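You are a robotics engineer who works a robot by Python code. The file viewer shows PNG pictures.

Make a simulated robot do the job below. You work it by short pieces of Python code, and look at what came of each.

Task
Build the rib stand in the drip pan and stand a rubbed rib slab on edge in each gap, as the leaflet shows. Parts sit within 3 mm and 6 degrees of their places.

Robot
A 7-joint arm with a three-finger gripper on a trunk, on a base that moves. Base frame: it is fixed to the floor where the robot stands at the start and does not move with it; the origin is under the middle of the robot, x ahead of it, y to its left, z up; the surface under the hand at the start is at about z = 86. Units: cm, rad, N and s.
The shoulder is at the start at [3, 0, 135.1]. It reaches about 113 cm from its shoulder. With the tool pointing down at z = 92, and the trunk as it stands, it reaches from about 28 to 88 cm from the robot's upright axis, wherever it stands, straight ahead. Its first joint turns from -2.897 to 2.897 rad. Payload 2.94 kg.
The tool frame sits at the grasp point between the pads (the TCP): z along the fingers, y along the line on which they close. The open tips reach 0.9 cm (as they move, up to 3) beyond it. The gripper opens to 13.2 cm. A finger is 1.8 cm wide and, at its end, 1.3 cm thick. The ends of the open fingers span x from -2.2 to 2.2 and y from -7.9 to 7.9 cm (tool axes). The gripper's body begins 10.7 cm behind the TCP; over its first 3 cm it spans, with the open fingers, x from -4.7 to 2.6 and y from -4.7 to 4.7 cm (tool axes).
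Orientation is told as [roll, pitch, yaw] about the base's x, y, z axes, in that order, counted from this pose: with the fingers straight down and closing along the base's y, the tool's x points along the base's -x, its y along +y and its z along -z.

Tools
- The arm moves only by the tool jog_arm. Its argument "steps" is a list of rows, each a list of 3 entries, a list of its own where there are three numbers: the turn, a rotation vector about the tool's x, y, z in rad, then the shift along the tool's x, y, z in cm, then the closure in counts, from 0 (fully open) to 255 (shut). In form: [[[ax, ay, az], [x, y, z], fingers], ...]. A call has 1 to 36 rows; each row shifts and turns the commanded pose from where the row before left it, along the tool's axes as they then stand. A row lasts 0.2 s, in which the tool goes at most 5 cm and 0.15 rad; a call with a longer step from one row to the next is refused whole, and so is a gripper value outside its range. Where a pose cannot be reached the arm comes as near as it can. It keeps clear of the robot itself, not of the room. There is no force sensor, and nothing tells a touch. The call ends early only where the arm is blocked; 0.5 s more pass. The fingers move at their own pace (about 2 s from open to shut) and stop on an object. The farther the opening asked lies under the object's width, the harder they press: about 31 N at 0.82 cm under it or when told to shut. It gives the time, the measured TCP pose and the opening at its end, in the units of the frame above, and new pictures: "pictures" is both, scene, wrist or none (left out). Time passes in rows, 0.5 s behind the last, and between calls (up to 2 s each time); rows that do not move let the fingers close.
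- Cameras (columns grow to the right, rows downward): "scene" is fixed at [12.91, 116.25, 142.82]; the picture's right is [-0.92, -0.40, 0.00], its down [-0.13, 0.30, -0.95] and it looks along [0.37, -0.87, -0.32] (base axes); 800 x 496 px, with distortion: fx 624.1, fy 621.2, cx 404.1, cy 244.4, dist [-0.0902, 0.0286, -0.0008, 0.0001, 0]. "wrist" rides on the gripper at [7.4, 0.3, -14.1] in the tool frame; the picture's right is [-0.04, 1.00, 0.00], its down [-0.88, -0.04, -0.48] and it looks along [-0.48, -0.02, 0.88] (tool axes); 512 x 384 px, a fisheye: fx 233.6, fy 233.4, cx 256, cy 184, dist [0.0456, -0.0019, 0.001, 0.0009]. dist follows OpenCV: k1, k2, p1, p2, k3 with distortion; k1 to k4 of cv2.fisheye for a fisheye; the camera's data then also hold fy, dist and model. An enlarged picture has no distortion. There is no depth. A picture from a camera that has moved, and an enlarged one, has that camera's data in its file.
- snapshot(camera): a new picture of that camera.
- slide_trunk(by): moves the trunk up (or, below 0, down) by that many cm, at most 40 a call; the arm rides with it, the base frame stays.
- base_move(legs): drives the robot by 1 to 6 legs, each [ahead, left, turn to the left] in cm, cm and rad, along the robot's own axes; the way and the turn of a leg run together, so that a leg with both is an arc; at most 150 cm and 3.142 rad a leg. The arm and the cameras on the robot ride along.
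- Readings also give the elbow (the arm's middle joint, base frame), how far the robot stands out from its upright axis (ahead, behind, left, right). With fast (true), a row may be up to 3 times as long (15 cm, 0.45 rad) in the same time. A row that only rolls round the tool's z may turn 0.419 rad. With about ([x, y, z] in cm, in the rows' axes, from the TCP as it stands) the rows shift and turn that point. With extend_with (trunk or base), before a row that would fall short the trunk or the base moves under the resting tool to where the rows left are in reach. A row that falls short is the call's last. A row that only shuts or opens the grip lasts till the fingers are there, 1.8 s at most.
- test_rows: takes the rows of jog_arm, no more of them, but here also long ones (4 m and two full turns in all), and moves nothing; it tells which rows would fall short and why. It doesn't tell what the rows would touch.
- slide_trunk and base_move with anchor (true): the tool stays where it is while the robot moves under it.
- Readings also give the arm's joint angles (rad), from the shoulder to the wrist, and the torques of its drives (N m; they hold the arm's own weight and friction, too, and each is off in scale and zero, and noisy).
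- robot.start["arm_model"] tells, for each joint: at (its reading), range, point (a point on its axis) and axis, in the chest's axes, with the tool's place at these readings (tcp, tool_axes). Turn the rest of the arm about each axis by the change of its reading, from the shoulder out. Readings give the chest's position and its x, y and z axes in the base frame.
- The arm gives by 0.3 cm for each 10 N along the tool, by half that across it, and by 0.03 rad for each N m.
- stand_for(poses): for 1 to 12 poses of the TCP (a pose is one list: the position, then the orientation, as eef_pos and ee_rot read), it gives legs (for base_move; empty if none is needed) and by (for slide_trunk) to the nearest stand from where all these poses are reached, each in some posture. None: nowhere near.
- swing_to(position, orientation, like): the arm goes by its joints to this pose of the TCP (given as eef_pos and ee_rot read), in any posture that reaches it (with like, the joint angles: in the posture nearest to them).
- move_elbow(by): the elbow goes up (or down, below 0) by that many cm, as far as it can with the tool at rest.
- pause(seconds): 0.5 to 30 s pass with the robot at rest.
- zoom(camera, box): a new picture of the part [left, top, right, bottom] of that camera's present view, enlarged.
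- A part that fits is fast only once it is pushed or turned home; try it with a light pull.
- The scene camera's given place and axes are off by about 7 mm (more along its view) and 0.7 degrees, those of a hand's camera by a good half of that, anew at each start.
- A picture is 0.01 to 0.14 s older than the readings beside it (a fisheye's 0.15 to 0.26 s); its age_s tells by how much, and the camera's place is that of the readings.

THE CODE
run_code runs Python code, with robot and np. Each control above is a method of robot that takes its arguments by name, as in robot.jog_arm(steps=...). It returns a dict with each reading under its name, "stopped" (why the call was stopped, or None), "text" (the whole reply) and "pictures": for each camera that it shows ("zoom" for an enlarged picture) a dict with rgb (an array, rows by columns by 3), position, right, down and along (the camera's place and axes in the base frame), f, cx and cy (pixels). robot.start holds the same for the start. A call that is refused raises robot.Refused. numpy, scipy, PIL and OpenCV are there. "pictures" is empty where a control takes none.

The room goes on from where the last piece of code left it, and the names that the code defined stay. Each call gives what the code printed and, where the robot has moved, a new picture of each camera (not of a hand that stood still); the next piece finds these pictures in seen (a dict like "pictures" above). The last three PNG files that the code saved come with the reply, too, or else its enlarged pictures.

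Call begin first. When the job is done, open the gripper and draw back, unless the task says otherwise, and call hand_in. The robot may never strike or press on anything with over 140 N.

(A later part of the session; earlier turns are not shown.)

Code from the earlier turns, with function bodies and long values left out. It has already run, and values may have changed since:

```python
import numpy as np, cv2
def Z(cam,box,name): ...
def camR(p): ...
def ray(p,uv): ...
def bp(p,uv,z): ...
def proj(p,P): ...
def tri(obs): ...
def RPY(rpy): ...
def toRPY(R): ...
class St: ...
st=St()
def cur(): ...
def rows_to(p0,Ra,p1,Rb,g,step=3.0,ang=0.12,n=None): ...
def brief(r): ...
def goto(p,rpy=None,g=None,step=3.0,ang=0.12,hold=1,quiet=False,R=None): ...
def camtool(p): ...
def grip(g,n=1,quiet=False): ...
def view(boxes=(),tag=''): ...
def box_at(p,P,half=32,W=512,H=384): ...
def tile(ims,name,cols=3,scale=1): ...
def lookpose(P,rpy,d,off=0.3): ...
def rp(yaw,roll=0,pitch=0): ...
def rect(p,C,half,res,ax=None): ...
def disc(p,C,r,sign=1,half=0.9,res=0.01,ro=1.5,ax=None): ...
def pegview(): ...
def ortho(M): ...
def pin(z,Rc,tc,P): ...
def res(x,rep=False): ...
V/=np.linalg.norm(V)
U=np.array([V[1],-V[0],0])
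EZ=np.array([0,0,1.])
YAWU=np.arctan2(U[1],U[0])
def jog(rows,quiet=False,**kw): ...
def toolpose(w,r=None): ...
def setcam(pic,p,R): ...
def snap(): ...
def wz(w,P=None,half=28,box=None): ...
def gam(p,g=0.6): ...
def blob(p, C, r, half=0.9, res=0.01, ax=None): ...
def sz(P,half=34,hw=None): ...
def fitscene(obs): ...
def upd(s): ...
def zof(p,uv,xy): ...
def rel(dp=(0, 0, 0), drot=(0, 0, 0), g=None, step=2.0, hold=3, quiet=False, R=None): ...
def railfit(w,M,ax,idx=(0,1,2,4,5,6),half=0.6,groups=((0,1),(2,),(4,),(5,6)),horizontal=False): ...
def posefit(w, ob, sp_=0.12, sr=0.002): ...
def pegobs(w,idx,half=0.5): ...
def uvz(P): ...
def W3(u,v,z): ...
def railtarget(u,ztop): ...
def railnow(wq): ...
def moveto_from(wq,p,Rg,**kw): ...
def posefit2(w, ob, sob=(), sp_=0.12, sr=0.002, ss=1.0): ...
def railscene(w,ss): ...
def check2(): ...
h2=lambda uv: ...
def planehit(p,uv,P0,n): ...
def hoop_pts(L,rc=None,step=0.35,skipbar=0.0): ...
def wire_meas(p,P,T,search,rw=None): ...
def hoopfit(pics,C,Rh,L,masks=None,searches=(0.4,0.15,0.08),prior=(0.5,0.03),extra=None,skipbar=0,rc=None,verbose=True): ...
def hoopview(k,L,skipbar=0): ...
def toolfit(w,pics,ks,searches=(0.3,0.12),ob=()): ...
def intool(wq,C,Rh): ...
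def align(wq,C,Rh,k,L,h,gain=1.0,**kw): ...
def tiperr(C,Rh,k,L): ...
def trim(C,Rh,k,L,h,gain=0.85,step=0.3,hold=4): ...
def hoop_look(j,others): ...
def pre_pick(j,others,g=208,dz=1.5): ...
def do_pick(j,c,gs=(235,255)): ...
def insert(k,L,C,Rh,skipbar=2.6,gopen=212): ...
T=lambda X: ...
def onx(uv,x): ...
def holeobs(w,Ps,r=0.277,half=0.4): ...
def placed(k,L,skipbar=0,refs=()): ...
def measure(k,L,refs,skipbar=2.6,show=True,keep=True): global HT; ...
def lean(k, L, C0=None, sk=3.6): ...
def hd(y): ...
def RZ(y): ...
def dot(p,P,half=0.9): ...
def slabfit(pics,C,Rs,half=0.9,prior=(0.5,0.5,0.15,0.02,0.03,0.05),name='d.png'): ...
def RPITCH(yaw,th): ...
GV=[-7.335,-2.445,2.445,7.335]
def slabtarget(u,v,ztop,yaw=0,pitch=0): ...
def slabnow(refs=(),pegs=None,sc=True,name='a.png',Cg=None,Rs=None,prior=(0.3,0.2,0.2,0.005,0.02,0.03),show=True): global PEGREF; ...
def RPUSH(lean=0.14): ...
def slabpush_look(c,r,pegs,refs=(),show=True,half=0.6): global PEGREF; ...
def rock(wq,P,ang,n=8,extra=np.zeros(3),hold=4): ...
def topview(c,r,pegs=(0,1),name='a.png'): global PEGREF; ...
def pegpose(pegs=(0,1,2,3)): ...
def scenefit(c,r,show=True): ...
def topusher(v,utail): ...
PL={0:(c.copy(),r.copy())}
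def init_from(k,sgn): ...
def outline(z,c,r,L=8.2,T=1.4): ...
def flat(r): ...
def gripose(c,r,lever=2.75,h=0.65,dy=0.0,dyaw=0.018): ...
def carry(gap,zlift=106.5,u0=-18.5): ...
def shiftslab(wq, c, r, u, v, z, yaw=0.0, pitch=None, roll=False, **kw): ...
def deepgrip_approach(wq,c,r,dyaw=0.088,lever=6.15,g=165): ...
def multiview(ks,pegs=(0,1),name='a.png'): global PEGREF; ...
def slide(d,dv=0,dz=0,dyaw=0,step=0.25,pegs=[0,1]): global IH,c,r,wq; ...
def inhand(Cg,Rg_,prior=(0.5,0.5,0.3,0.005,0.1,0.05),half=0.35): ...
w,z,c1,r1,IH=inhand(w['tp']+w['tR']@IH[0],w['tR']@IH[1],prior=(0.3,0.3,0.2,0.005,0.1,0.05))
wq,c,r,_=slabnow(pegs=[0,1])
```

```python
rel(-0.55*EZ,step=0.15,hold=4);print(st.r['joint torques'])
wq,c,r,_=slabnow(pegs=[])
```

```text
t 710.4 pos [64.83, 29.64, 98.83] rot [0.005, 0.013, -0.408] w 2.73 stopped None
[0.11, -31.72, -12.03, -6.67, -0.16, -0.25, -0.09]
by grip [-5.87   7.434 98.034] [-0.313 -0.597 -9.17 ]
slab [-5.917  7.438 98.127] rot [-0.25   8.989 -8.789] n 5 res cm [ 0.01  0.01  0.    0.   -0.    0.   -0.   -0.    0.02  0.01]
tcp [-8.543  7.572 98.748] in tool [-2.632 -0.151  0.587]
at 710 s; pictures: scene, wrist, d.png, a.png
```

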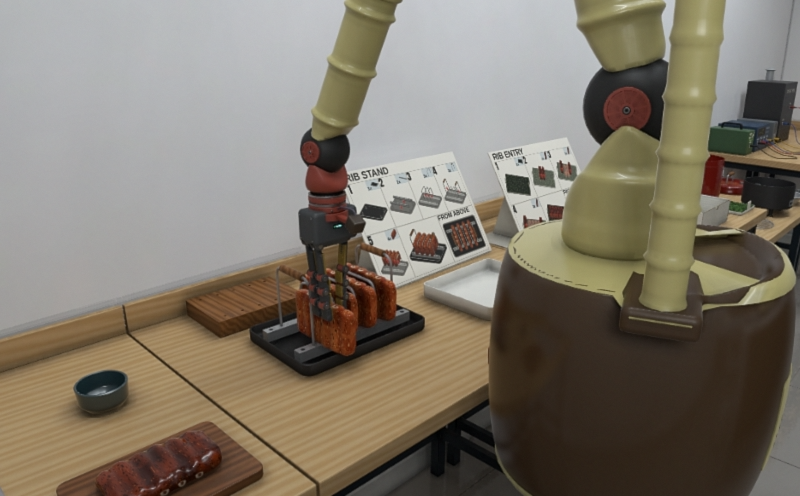

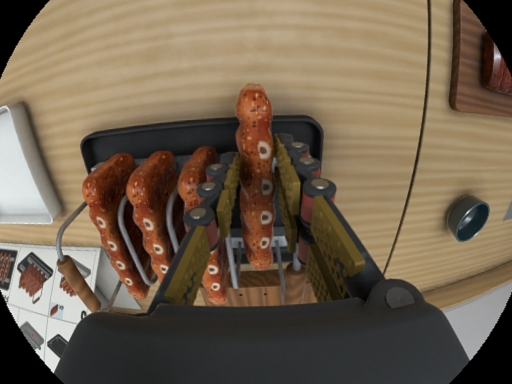

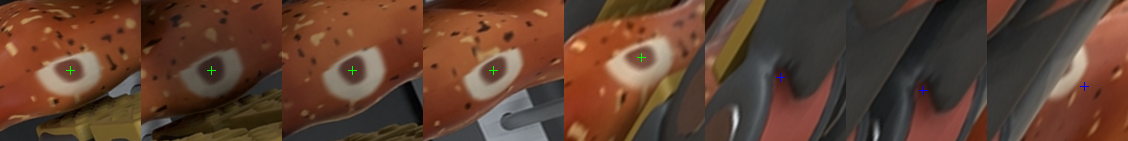

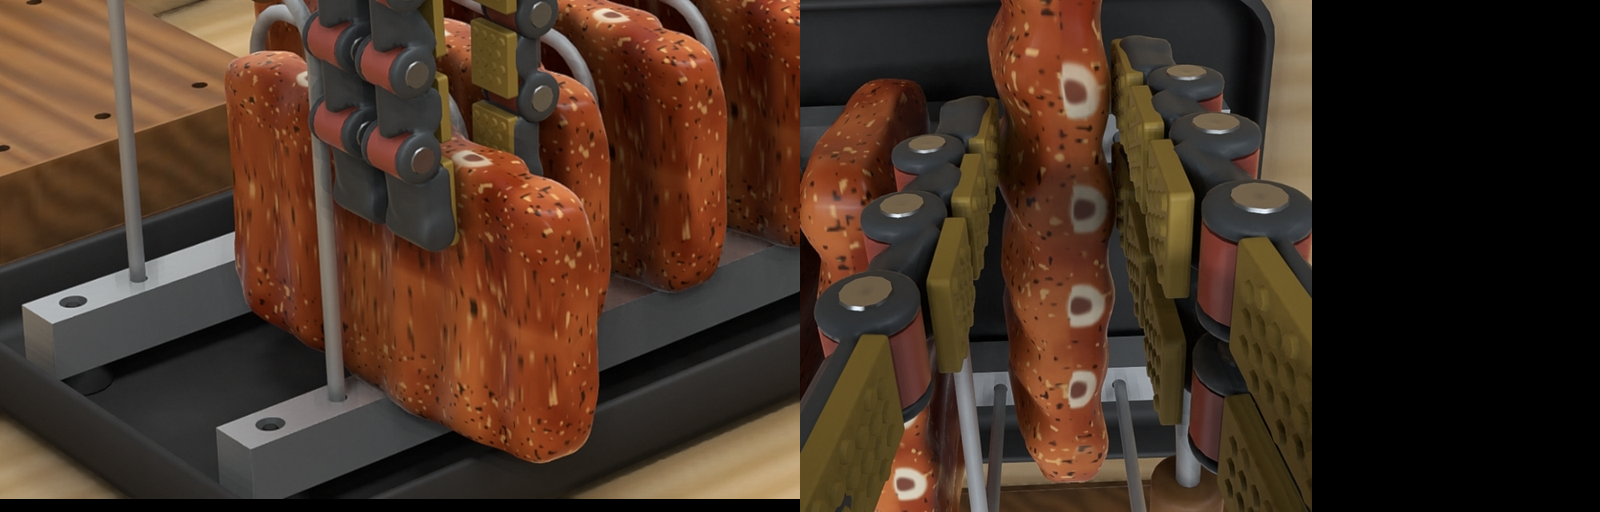

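```python
rel(-0.08*EZ,hold=1,quiet=True)
for g in (212,205,197): grip(g,2,True)
grip(190,3)
wq,c,r,_=slabnow(pegs=[],Cg=c,Rs=r)
```

```text
t 714.6 pos [64.58, 29.71, 98.44] rot [0.003, 0.016, -0.407] w 3.35 stopped None
slab [-6.097  7.501 98.075] rot [ -0.335   7.544 -11.128] n 5 res cm [ 0.04  0.03  0.02  0.02  0.    0.01 -0.01 -0.01  0.08  0.02]
tcp [-8.709  7.572 98.452] in tool [-2.616 -0.086  0.336]
at 715 s; pictures: scene, wrist, d.png, a.png
```

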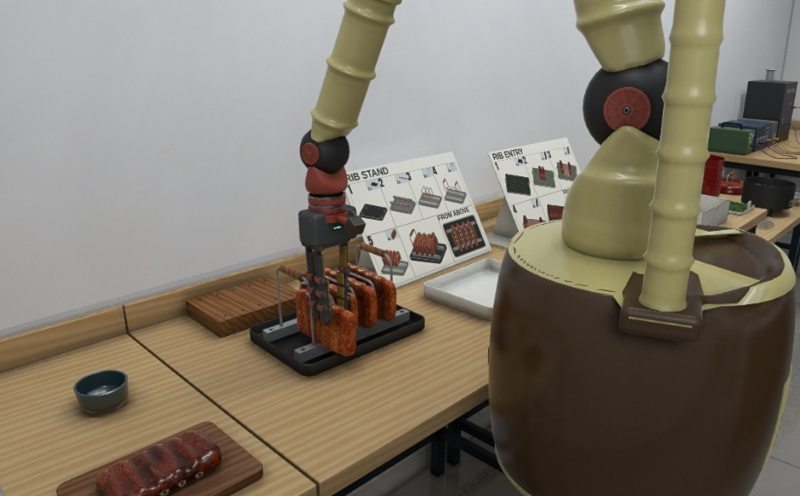

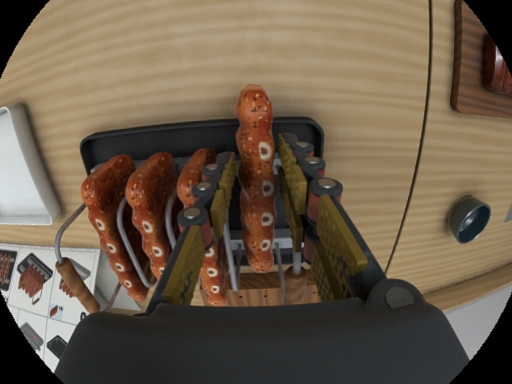

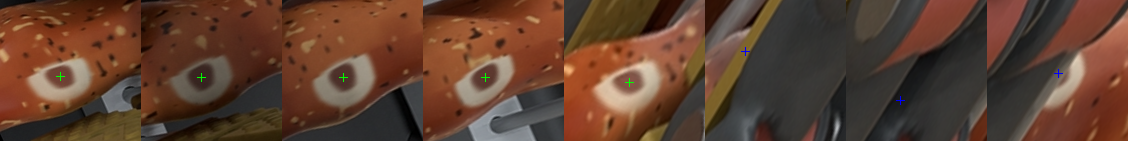

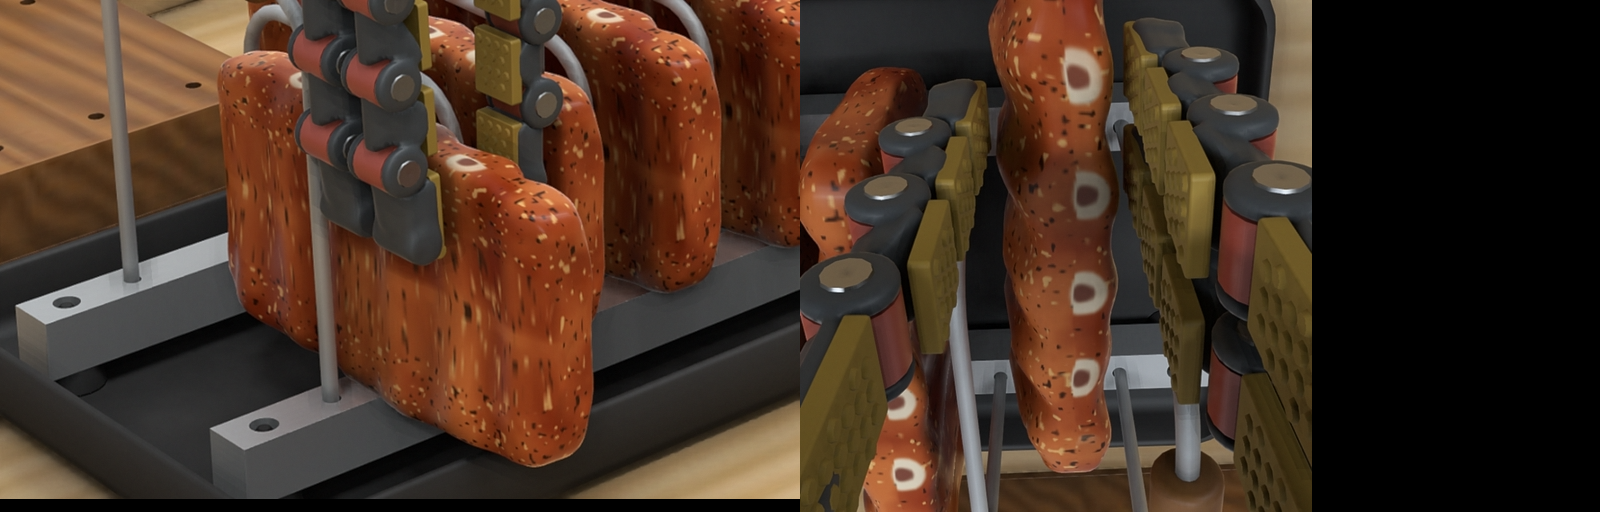

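```python
c=W3(-6.0,7.47,98.08)
deepgrip_approach(wq,c,r,dyaw=0.105,lever=6.25)
cb,rb=c.copy(),flat(r)
wq,c,r,_=slabnow(pegs=[0],Cg=cb,Rs=rb)
print('wanted tcp',uvz(gripose(c,r,lever=6.25,h=-4.9,dy=0.0)[0]))
```

```text
t 720.3 pos [61.6, 31.29, 93.07] rot [0.007, 0.0, -0.315] w 4.65 stopped None
weak peg 0 0.7 0.34
slab [-6.079  7.476 98.016] rot [-0.031  0.521 -7.332] n 2 res cm [ 0. -0. -0.  0.]
tcp [-12.117   7.758  93.041] in tool [-5.986 -0.843 -4.974]
wanted tcp [-12.329   7.521  93.116]
at 720 s; pictures: scene, wrist, d.png, a.png
```

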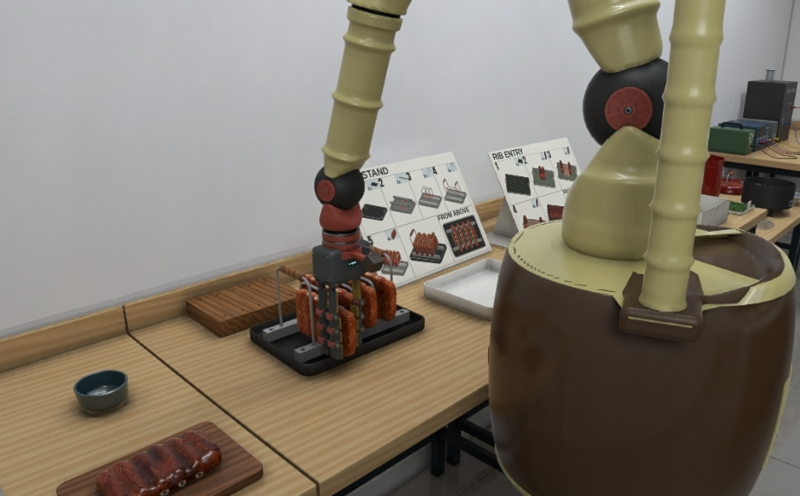

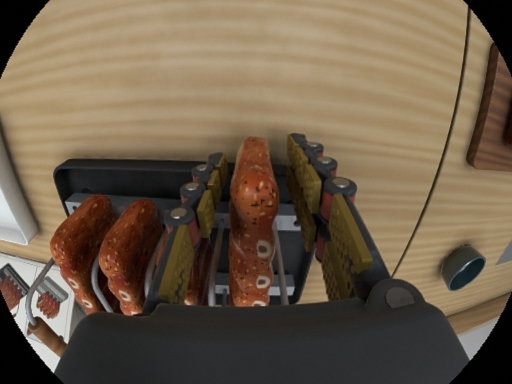

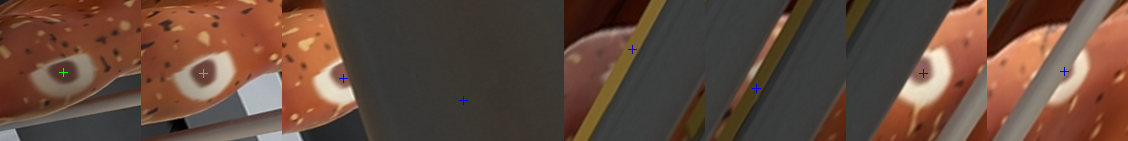

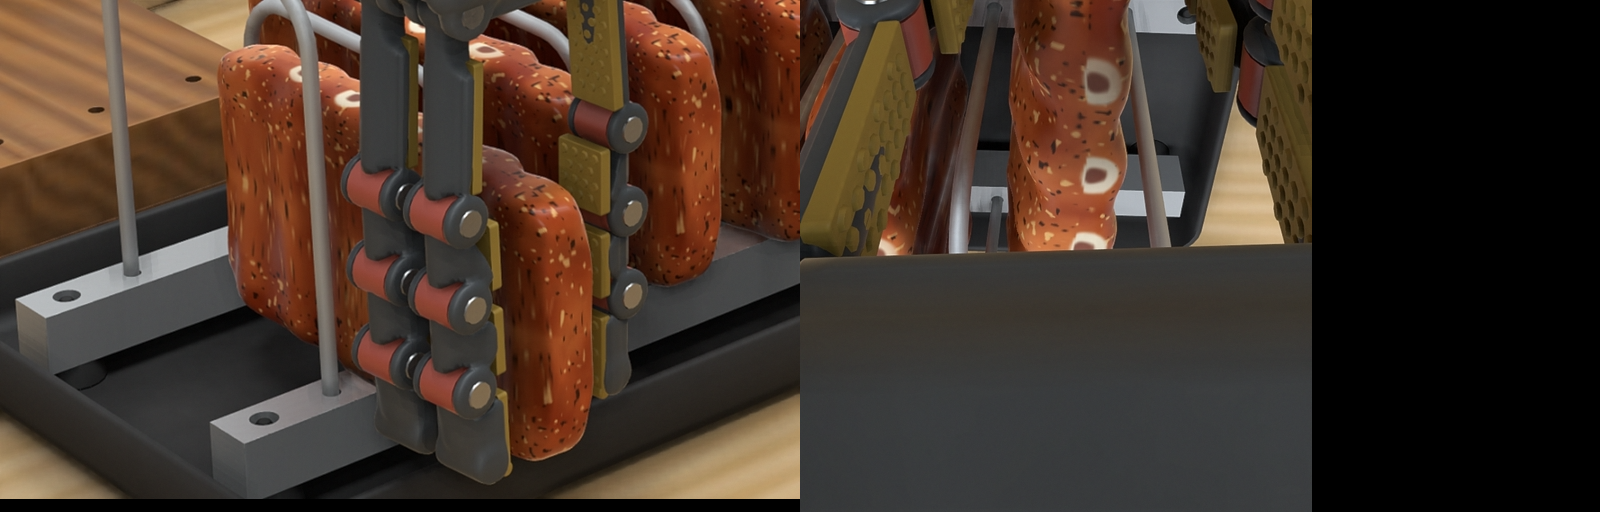

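```python
rel(-0.22*V-0.22*U+0.08*EZ,drot=-0.005*U,hold=4,quiet=True)
grip(180,2,True)
wq,c,r,_=slabnow(pegs=[],Cg=c,Rs=r)
print('wanted tcp',uvz(gripose(c,r,lever=6.25,h=-4.9,dy=0.0)[0]))
```

```text
slab [-5.962  7.5   98.05 ] rot [ -0.16  -18.442  -3.632] n 3 res cm [-0.   -0.    0.01  0.02  0.01  0.02]
tcp [-12.273   7.524  93.155] in tool [-6.305 -0.657 -4.858]
wanted tcp [-12.212   7.522  93.15 ]
at 723 s; pictures: scene, wrist, d.png, a.png
```

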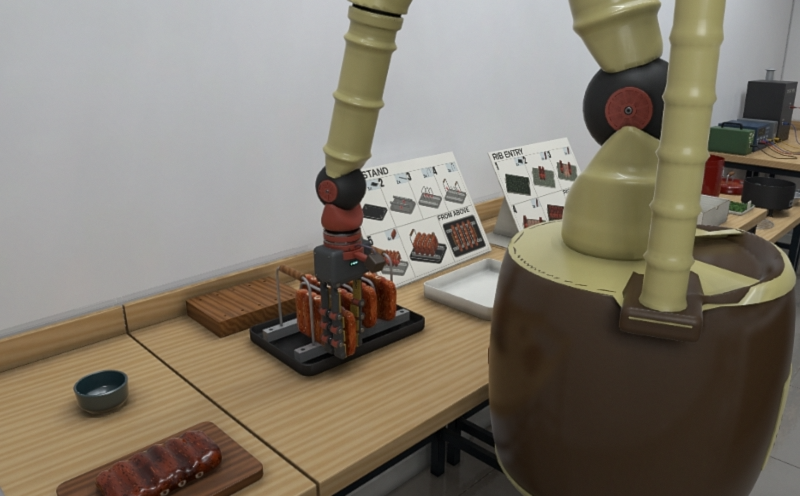

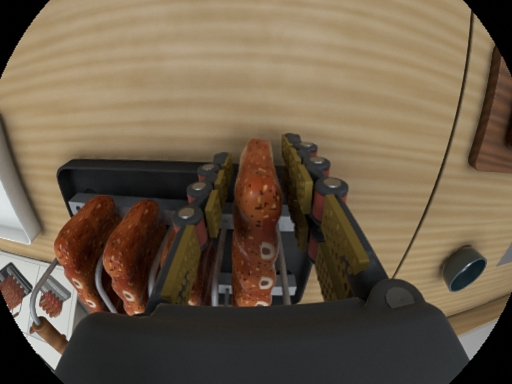

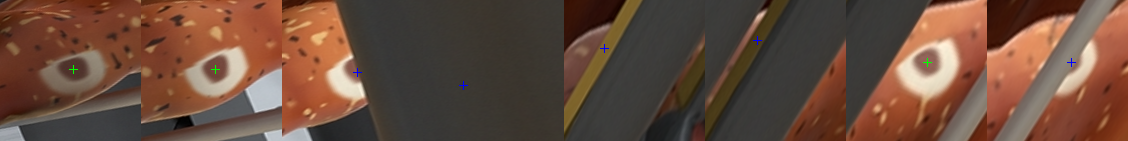

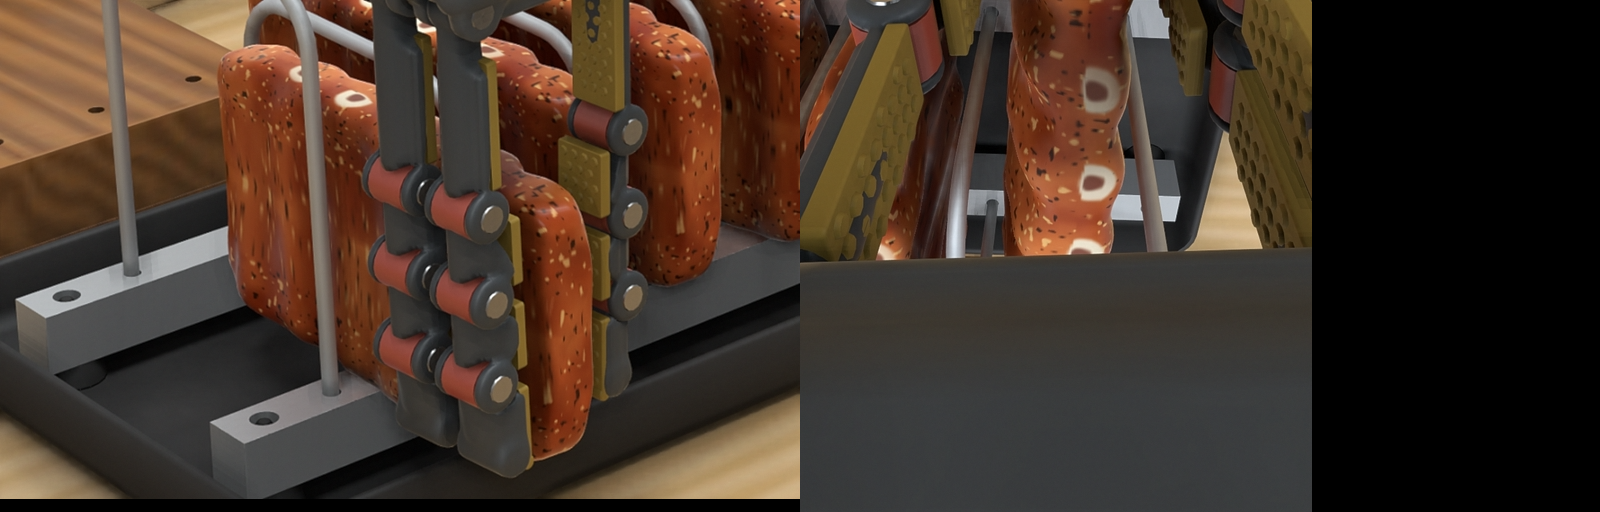

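```python
for g in (188,196,204): grip(g,1,True)
grip(255,2);print(st.r['joint torques'])
wq,c,r,_=slabnow(pegs=[],Cg=c,Rs=r,show=False)
IH=(wq['tR'].T@(c-wq['tp']),wq['tR'].T@r)
slide(1.4,0.05,-0.18,-0.012,pegs=[])
```

```text
t 726.7 pos [61.32, 31.28, 93.11] rot [-0.002, -0.004, -0.314] w 2.58 stopped None
[0.44, -30.52, -11.32, -6.09, -0.25, -0.15, -0.14]
slab [-6.041  7.598 98.075] rot [ -0.147 -27.173 -16.385] n 3 res cm [-0.   -0.01  0.    0.03  0.01  0.02]
tcp [-12.332   7.626  93.165] in tool [-6.279 -0.655 -4.881]
t 728.8 pos [62.53, 30.62, 93.27] rot [-0.001, -0.003, -0.322] w 2.58 stopped None
[0.37, -30.45, -10.94, -6.34, -0.33, -0.57, -0.12]
by grip [-4.7    7.536 98.141] [  0.501 -25.804 -25.25 ]
slab [-4.584  7.56  98.017] rot [  0.509 -24.487 -25.679] n 3 res cm [-0.    0.    0.01  0.    0.   -0.  ]
tcp [-10.997   7.623  93.24 ] in tool [-6.396 -0.642 -4.757]
at 729 s; pictures: scene, wrist, d.png, a.png
```

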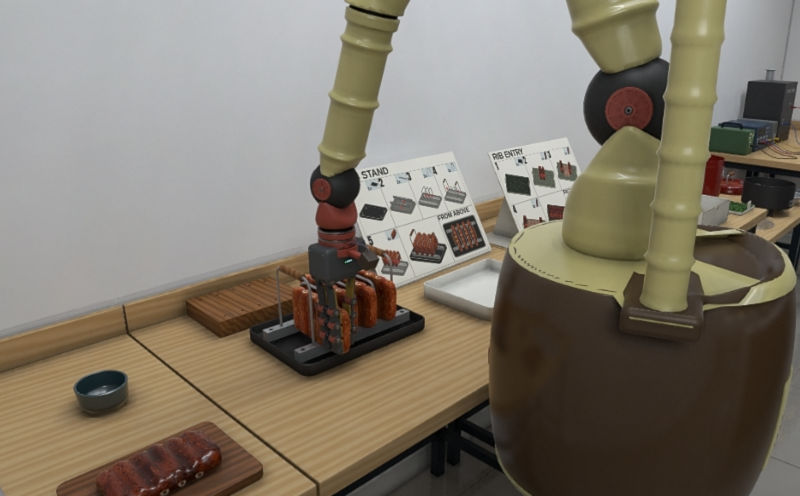

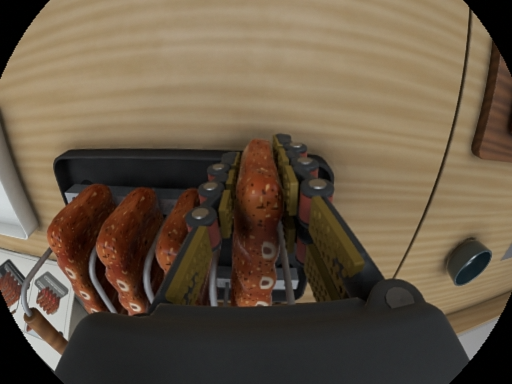

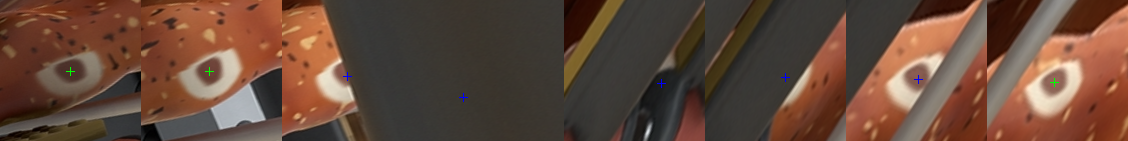

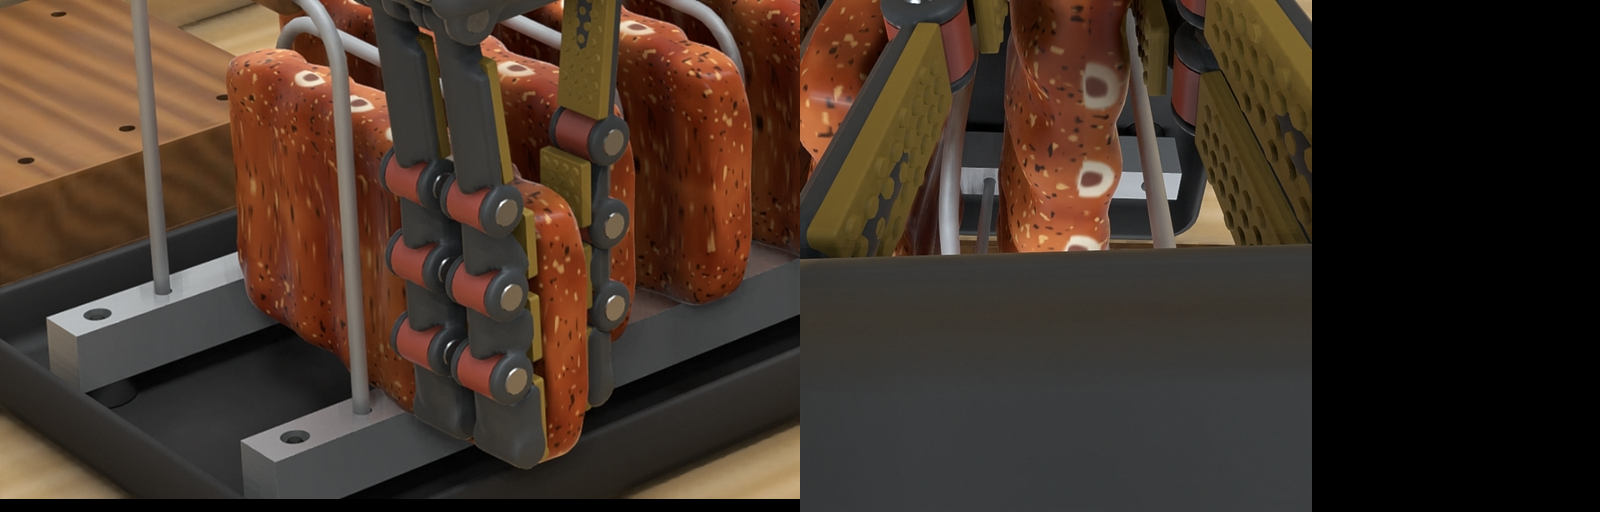

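```python
slide(1.4,-0.03,-0.05,0.0,pegs=[0])
```

```text
t 730.9 pos [63.94, 30.05, 93.1] rot [0.001, -0.002, -0.331] w 2.58 stopped None
[0.28, -30.0, -11.3, -7.04, -0.32, -0.8, -0.26]
weak peg 0 0.25 0.29
by grip [-3.104  7.458 97.93 ] [  1.173 -23.817 -34.23 ]
slab [-3.233  7.417 98.032] rot [  1.341 -15.227 -40.378] n 3 res cm [ 0.   -0.01 -0.01  0.01 -0.    0.01]
tcp [-9.519  7.579 93.158] in tool [-6.265 -0.672 -4.858]
at 731 s; pictures: scene, wrist, d.png, a.png
```

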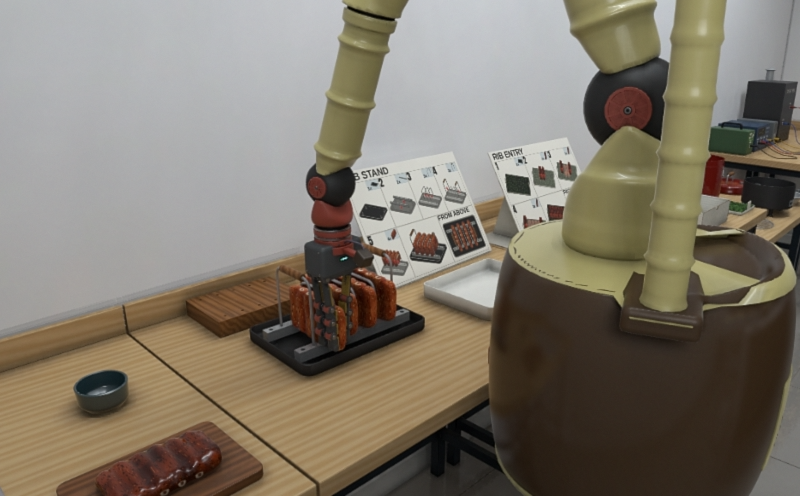

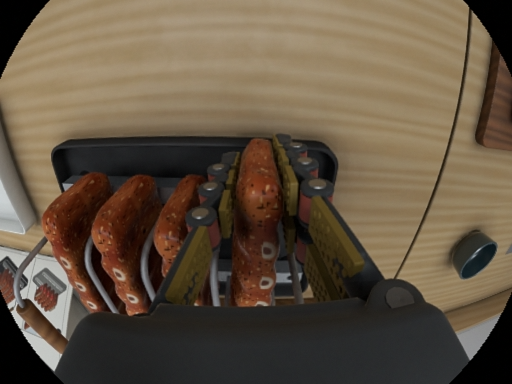

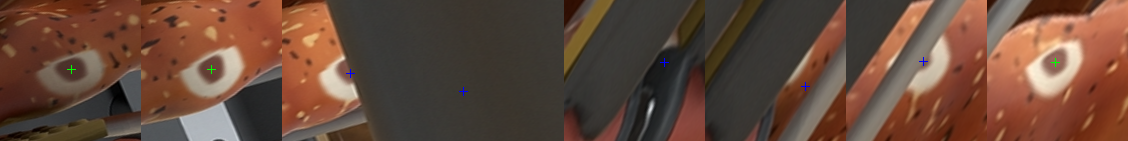

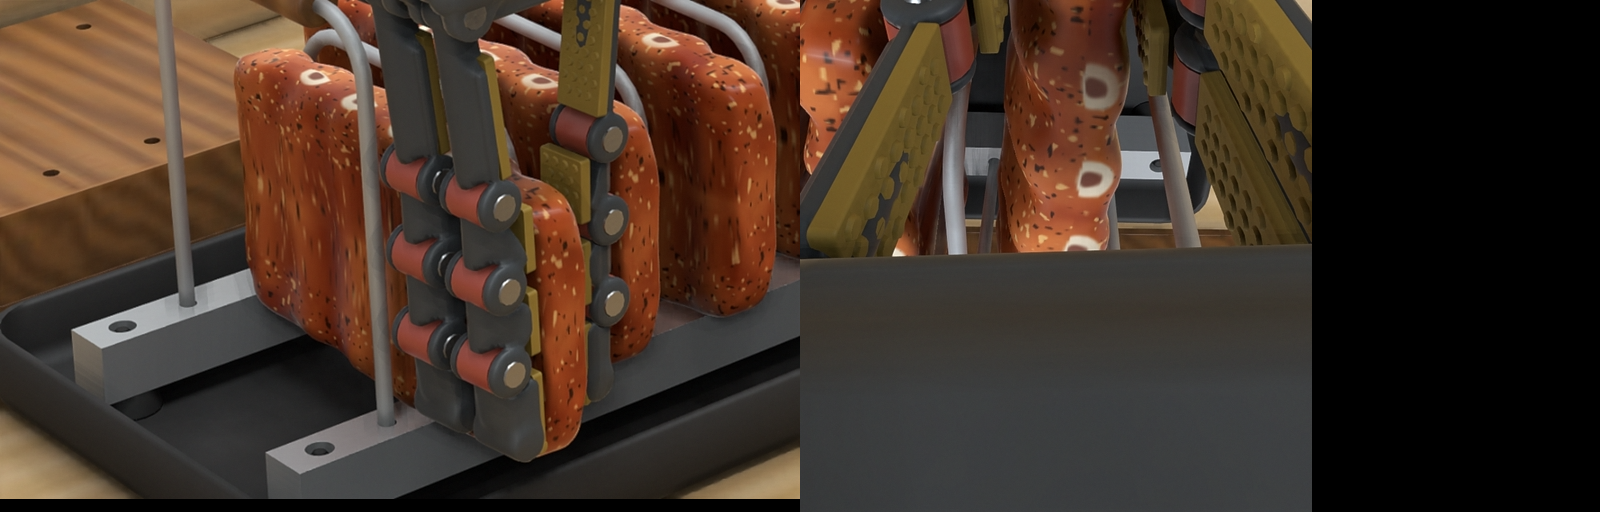

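```python
slide(1.2,0.0,-0.02,0.018,step=0.2,pegs=[])
```

```text
t 733.2 pos [64.95, 29.61, 93.28] rot [0.002, -0.002, -0.309] w 2.58 stopped None
[0.6, -31.3, -11.25, -7.33, -0.37, -0.66, -0.04]
by grip [-2.141  7.606 98.17 ] [  3.61  -14.5   -18.582]
slab [-2.161  7.611 98.13 ] rot [  3.816   3.927 -19.36 ] n 4 res cm [ 0.01  0.01 -0.01 -0.02 -0.   -0.01 -0.01  0.  ]
tcp [-8.433  7.641 93.301] in tool [-6.245 -0.665 -4.818]
at 733 s; pictures: scene, wrist, d.png, a.png
```

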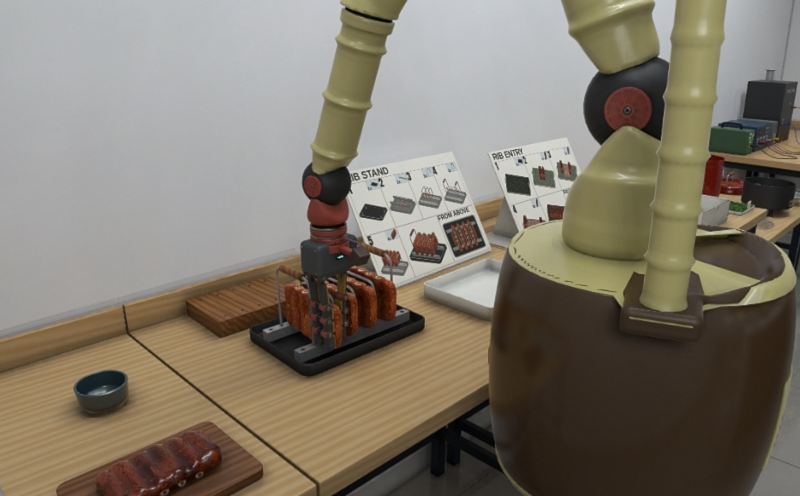

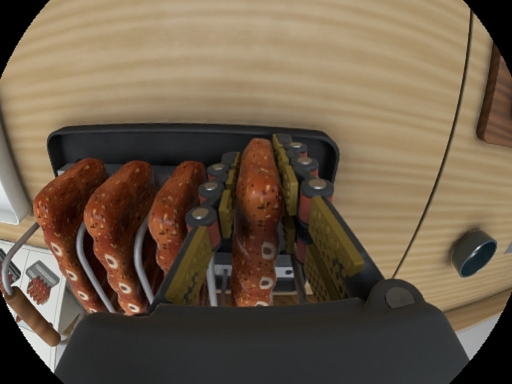

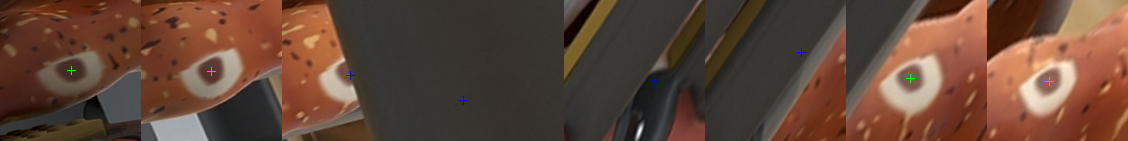

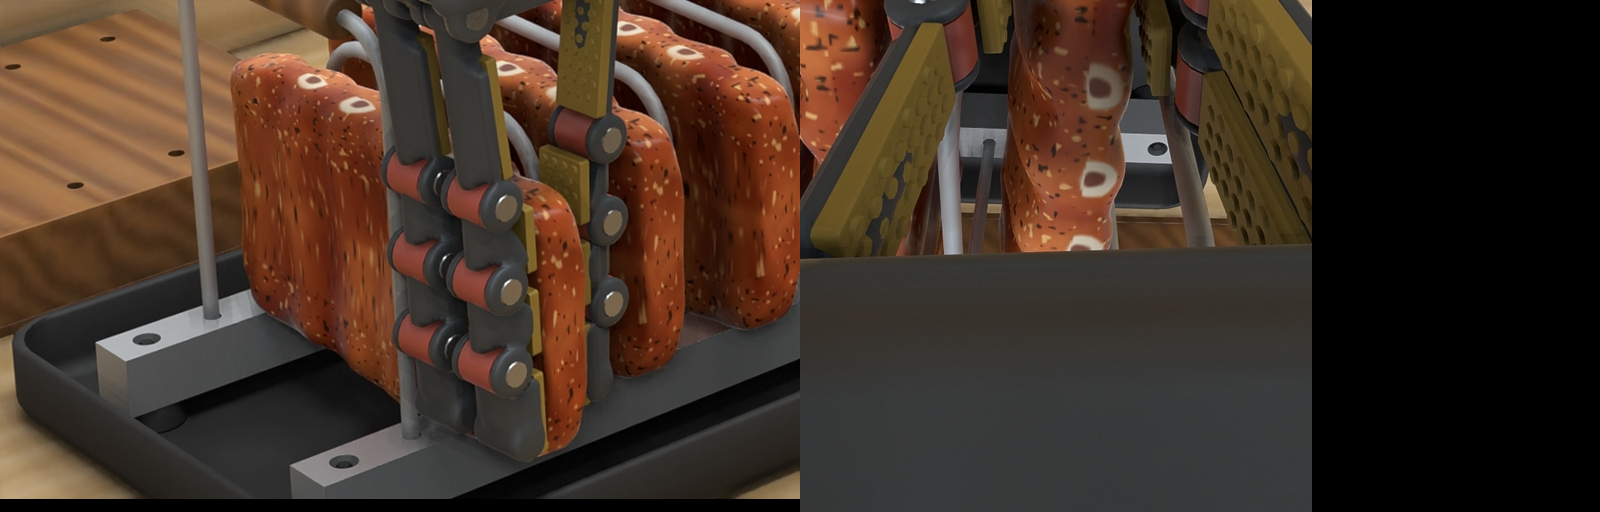

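```python
rel(0.15*U-0.06*V,drot=[0,0,-0.008],step=0.1,hold=2,quiet=True)
rel(0.12*EZ-0.03*U,step=0.1,hold=2,quiet=True)
for g in (214,207,201): grip(g,2,True)
grip(194,3);print(st.r['joint torques'])
wq,c,r,_=slabnow(pegs=[],Cg=c+0.1*U-0.1*V,Rs=r,prior=(0.4,0.3,0.3,0.005,0.06,0.04))
```

```text
t 738.8 pos [65.03, 29.52, 93.21] rot [-0.005, -0.003, -0.315] w 3.14 stopped None
[0.46, -33.06, -11.91, -6.07, -0.28, -0.12, -0.2]
slab [-1.989  7.381 98.115] rot [  3.691  -4.888 -21.637] n 4 res cm [ 0.   -0.    0.    0.01  0.01  0.01 -0.01 -0.  ]
tcp [-8.284  7.529 93.228] in tool [-6.268 -0.778 -4.861]
at 739 s; pictures: scene, wrist, d.png, a.png
```

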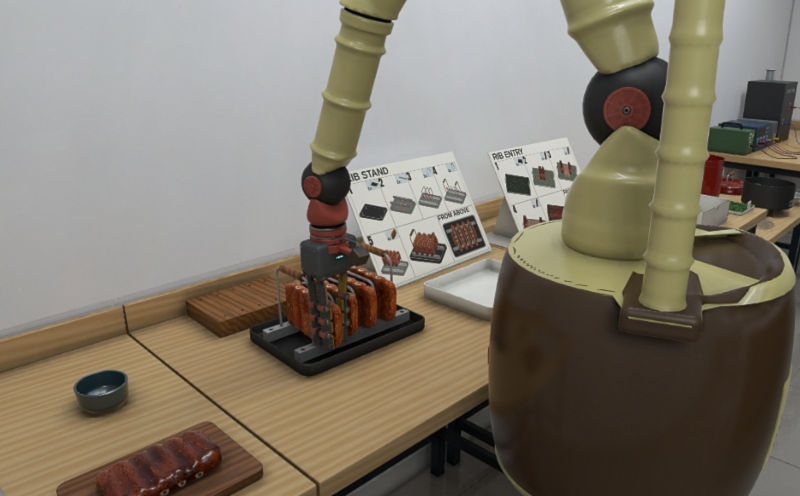

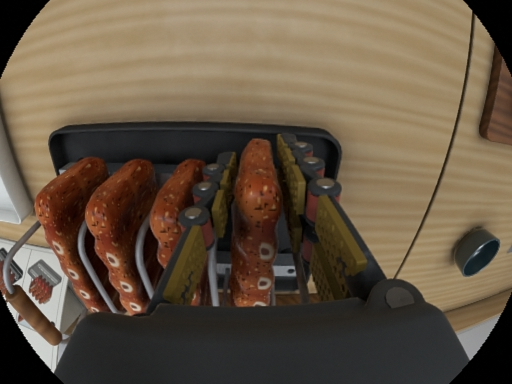

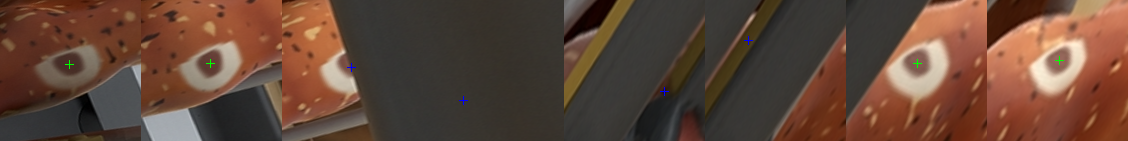

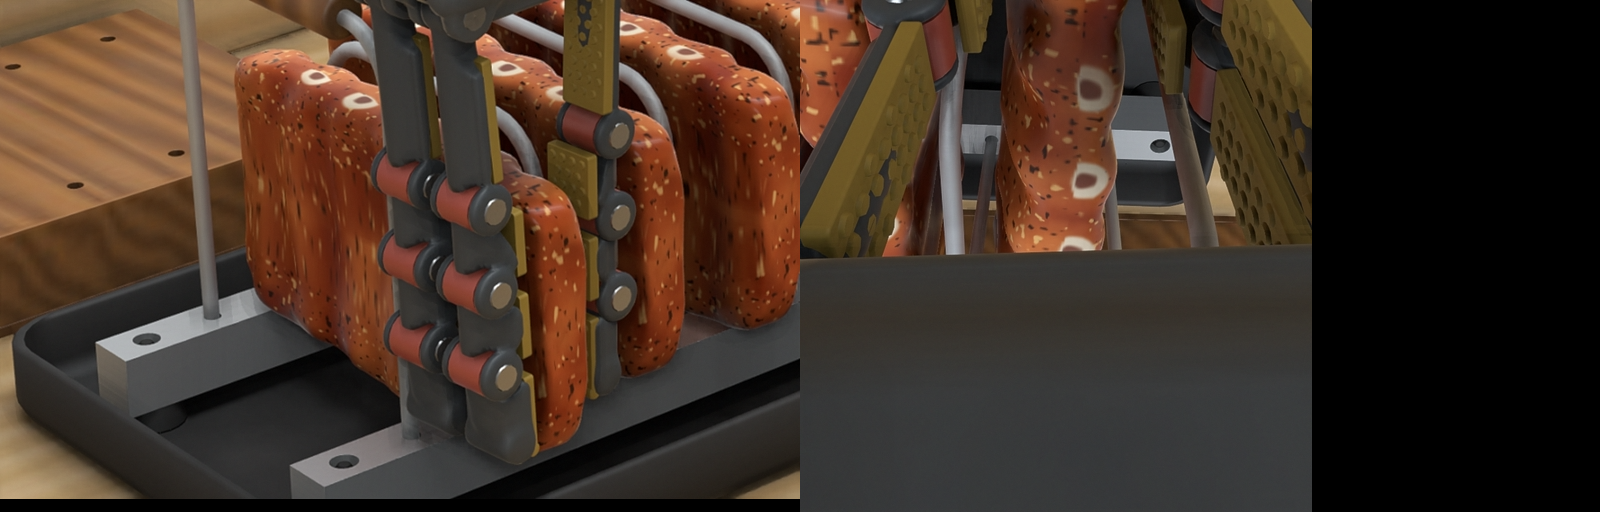

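```python
rel(-4.5*U-0.25*V,step=0.5,hold=1,quiet=True)
rel(-3*U+14*EZ,step=3,hold=1,quiet=True)
goto(W3(-17,3.5,110),R=RPY([0,0,YAWU]),g=20,hold=5)
PL[3]=(c,r)
wq,z,s=multiview([1,2,3])
```

```text
t 745.1 pos [55.26, 29.26, 109.73] rot [0.003, 0.002, -0.417] w 12.08 stopped None
weak peg 0 0.38 0.56
posefit d [0.027 0.031 0.017] [ 0.193 -0.223  0.096] res (sigma) [0. 0.]
slab [ 0.052 -2.417 98.068] rot [ 0.038 -1.831 -8.988] n 8 res cm [0.02 0.04 0.02 0.03 0.02 0.03 0.03 0.03 0.03 0.02 0.04 0.03 0.04 0.02 0.04 0.02]
slab [-0.06   2.398 98.065] rot [-0.006 -1.867  2.108] n 8 res cm [0.02 0.04 0.02 0.03 0.02 0.03 0.03 0.03 0.03 0.02 0.03 0.03 0.03 0.02 0.03 0.02]
slab [-1.949  7.321 98.068] rot [ -0.356  -2.504 -24.136] n 7 res cm [0.01 0.03 0.01 0.02 0.01 0.02 0.02 0.02 0.03 0.03 0.03 0.02 0.03 0.02]
at 745 s; pictures: scene, wrist, d.png, a.png
```

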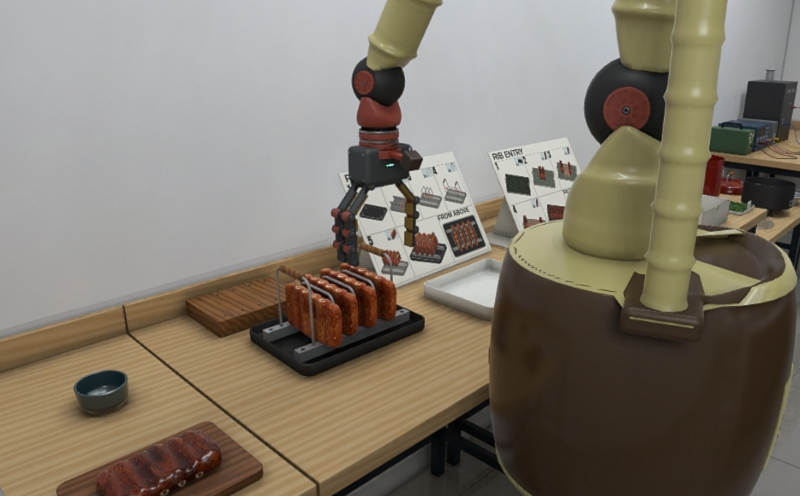

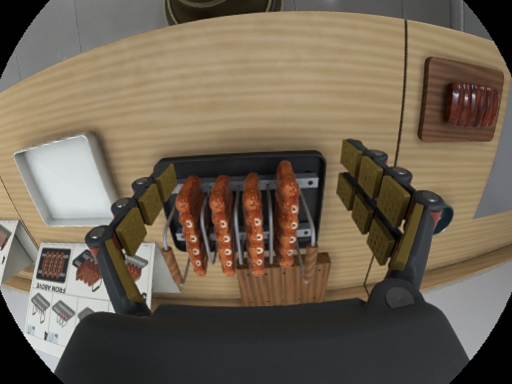

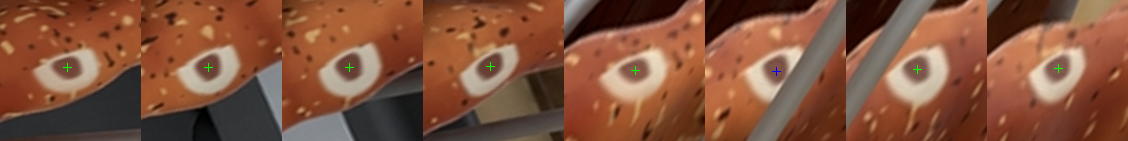

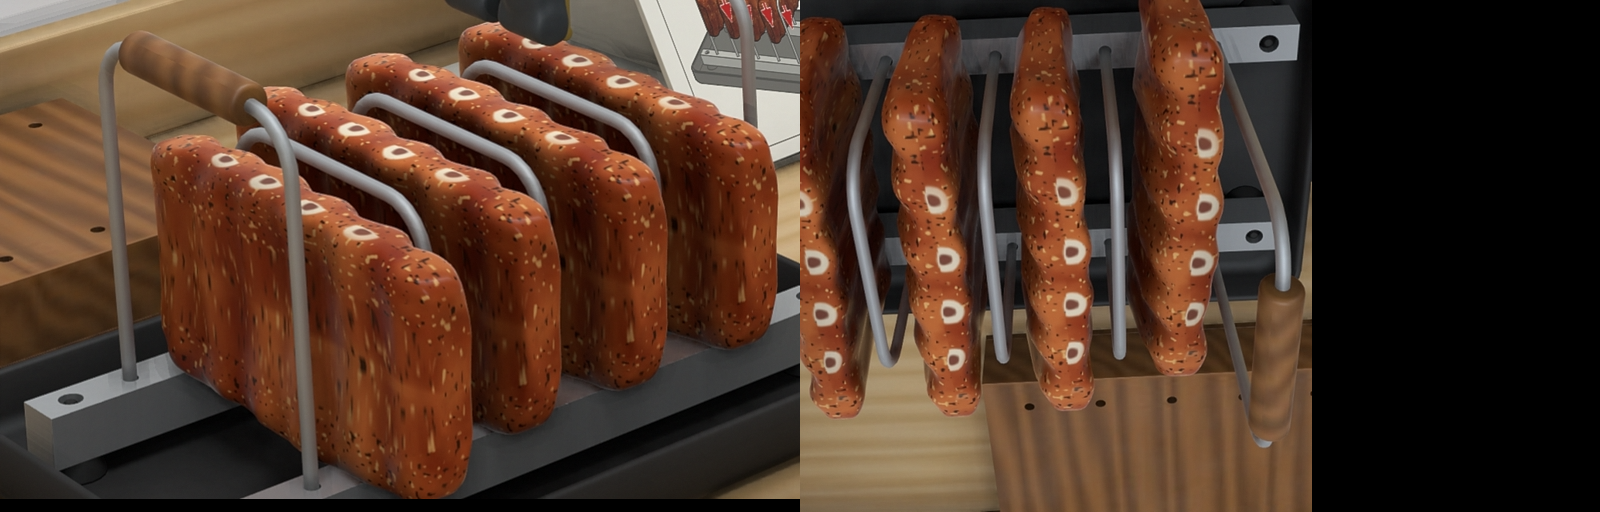

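```python
c,r=PL[3]
kn=topusher(7.42,uvz(c)[0]-8.2)
w=snap();q=uvz(w['tp']);gap=uvz(c)[0]-9.62-q[0];print(q,'gap to contact',gap)
rel((gap-0.25)*U+(92.2-q[2])*EZ+(7.42-q[1])*V,step=0.4,hold=1,quiet=True)
rel(1.3*U+0.02*V,step=0.18,hold=4);print(st.r['joint torques'],uvz(np.array(st.r['eef_pos'])))
c,r=scenefit(c+1.0*U,r)
```

```text
t 752.8 pos [60.29, 31.73, 92.19] rot [0.137, 0.001, -1.987] w 0.0 stopped None
knuckle [-11.508   7.588  92.955]
[-13.46    7.593  92.231] gap to contact 1.890944565910182
t 757.0 pos [62.88, 30.05, 92.11] rot [0.139, 0.0, -1.988] w 0.0 stopped None
[0.0, -29.65, -12.03, -6.94, -0.33, -0.76, -0.23] [-10.527   7.117  92.11 ]
slab [-0.838  7.292 98.1  ] rot [ -0.001  -0.149 -14.887] n 3 res cm [-0. -0.  0.  0. -0.  0.]
at 757 s; pictures: scene, wrist, d.png, a.png
```

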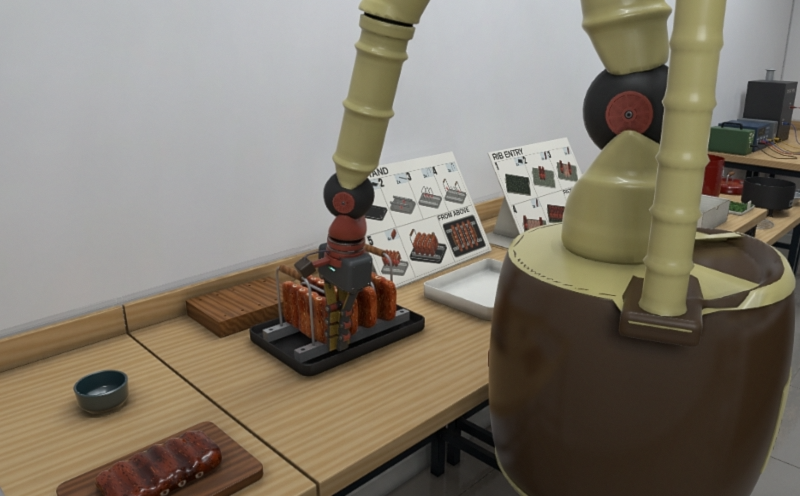

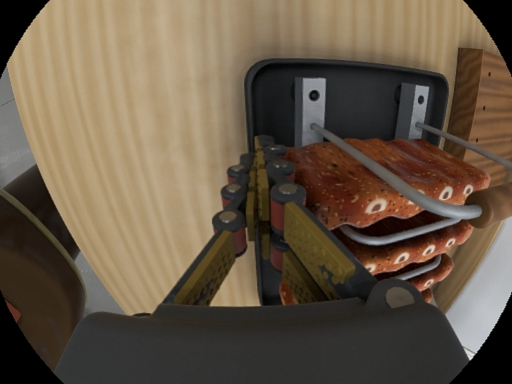

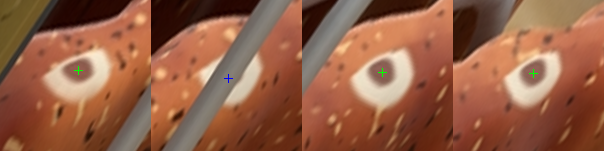

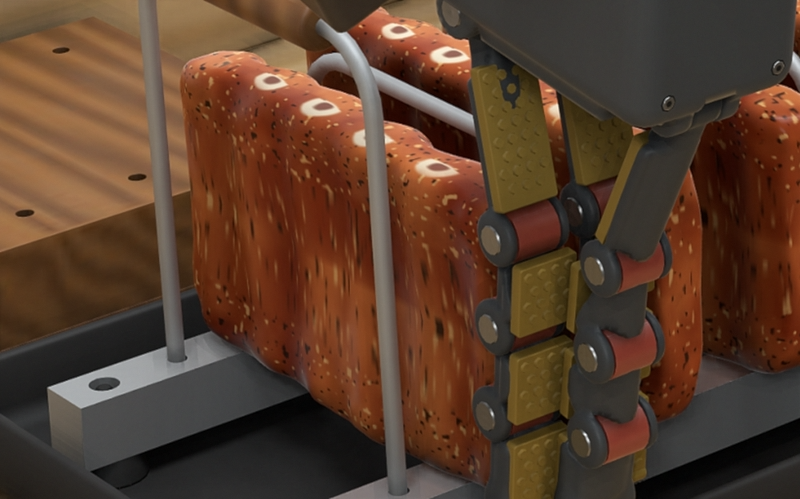

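```python
rel(0.74*U+0.1*V,step=0.15,hold=4);print(st.r['joint torques'],uvz(np.array(st.r['eef_pos'])))
c,r=scenefit(c+0.78*U,r)
```

```text
t 758.9 pos [63.67, 30.02, 92.16] rot [0.141, 0.001, -1.987] w 0.0 stopped None
[-0.18, -29.72, -12.3, -6.31, -0.39, -0.68, -0.22] [-9.791  7.406 92.16 ]
slab [-0.064  7.36  98.1  ] rot [ -0.004  -0.137 -29.391] n 3 res cm [-0. -0.  0.  0. -0.  0.]
at 759 s; pictures: scene, wrist, d.png, a.png
```

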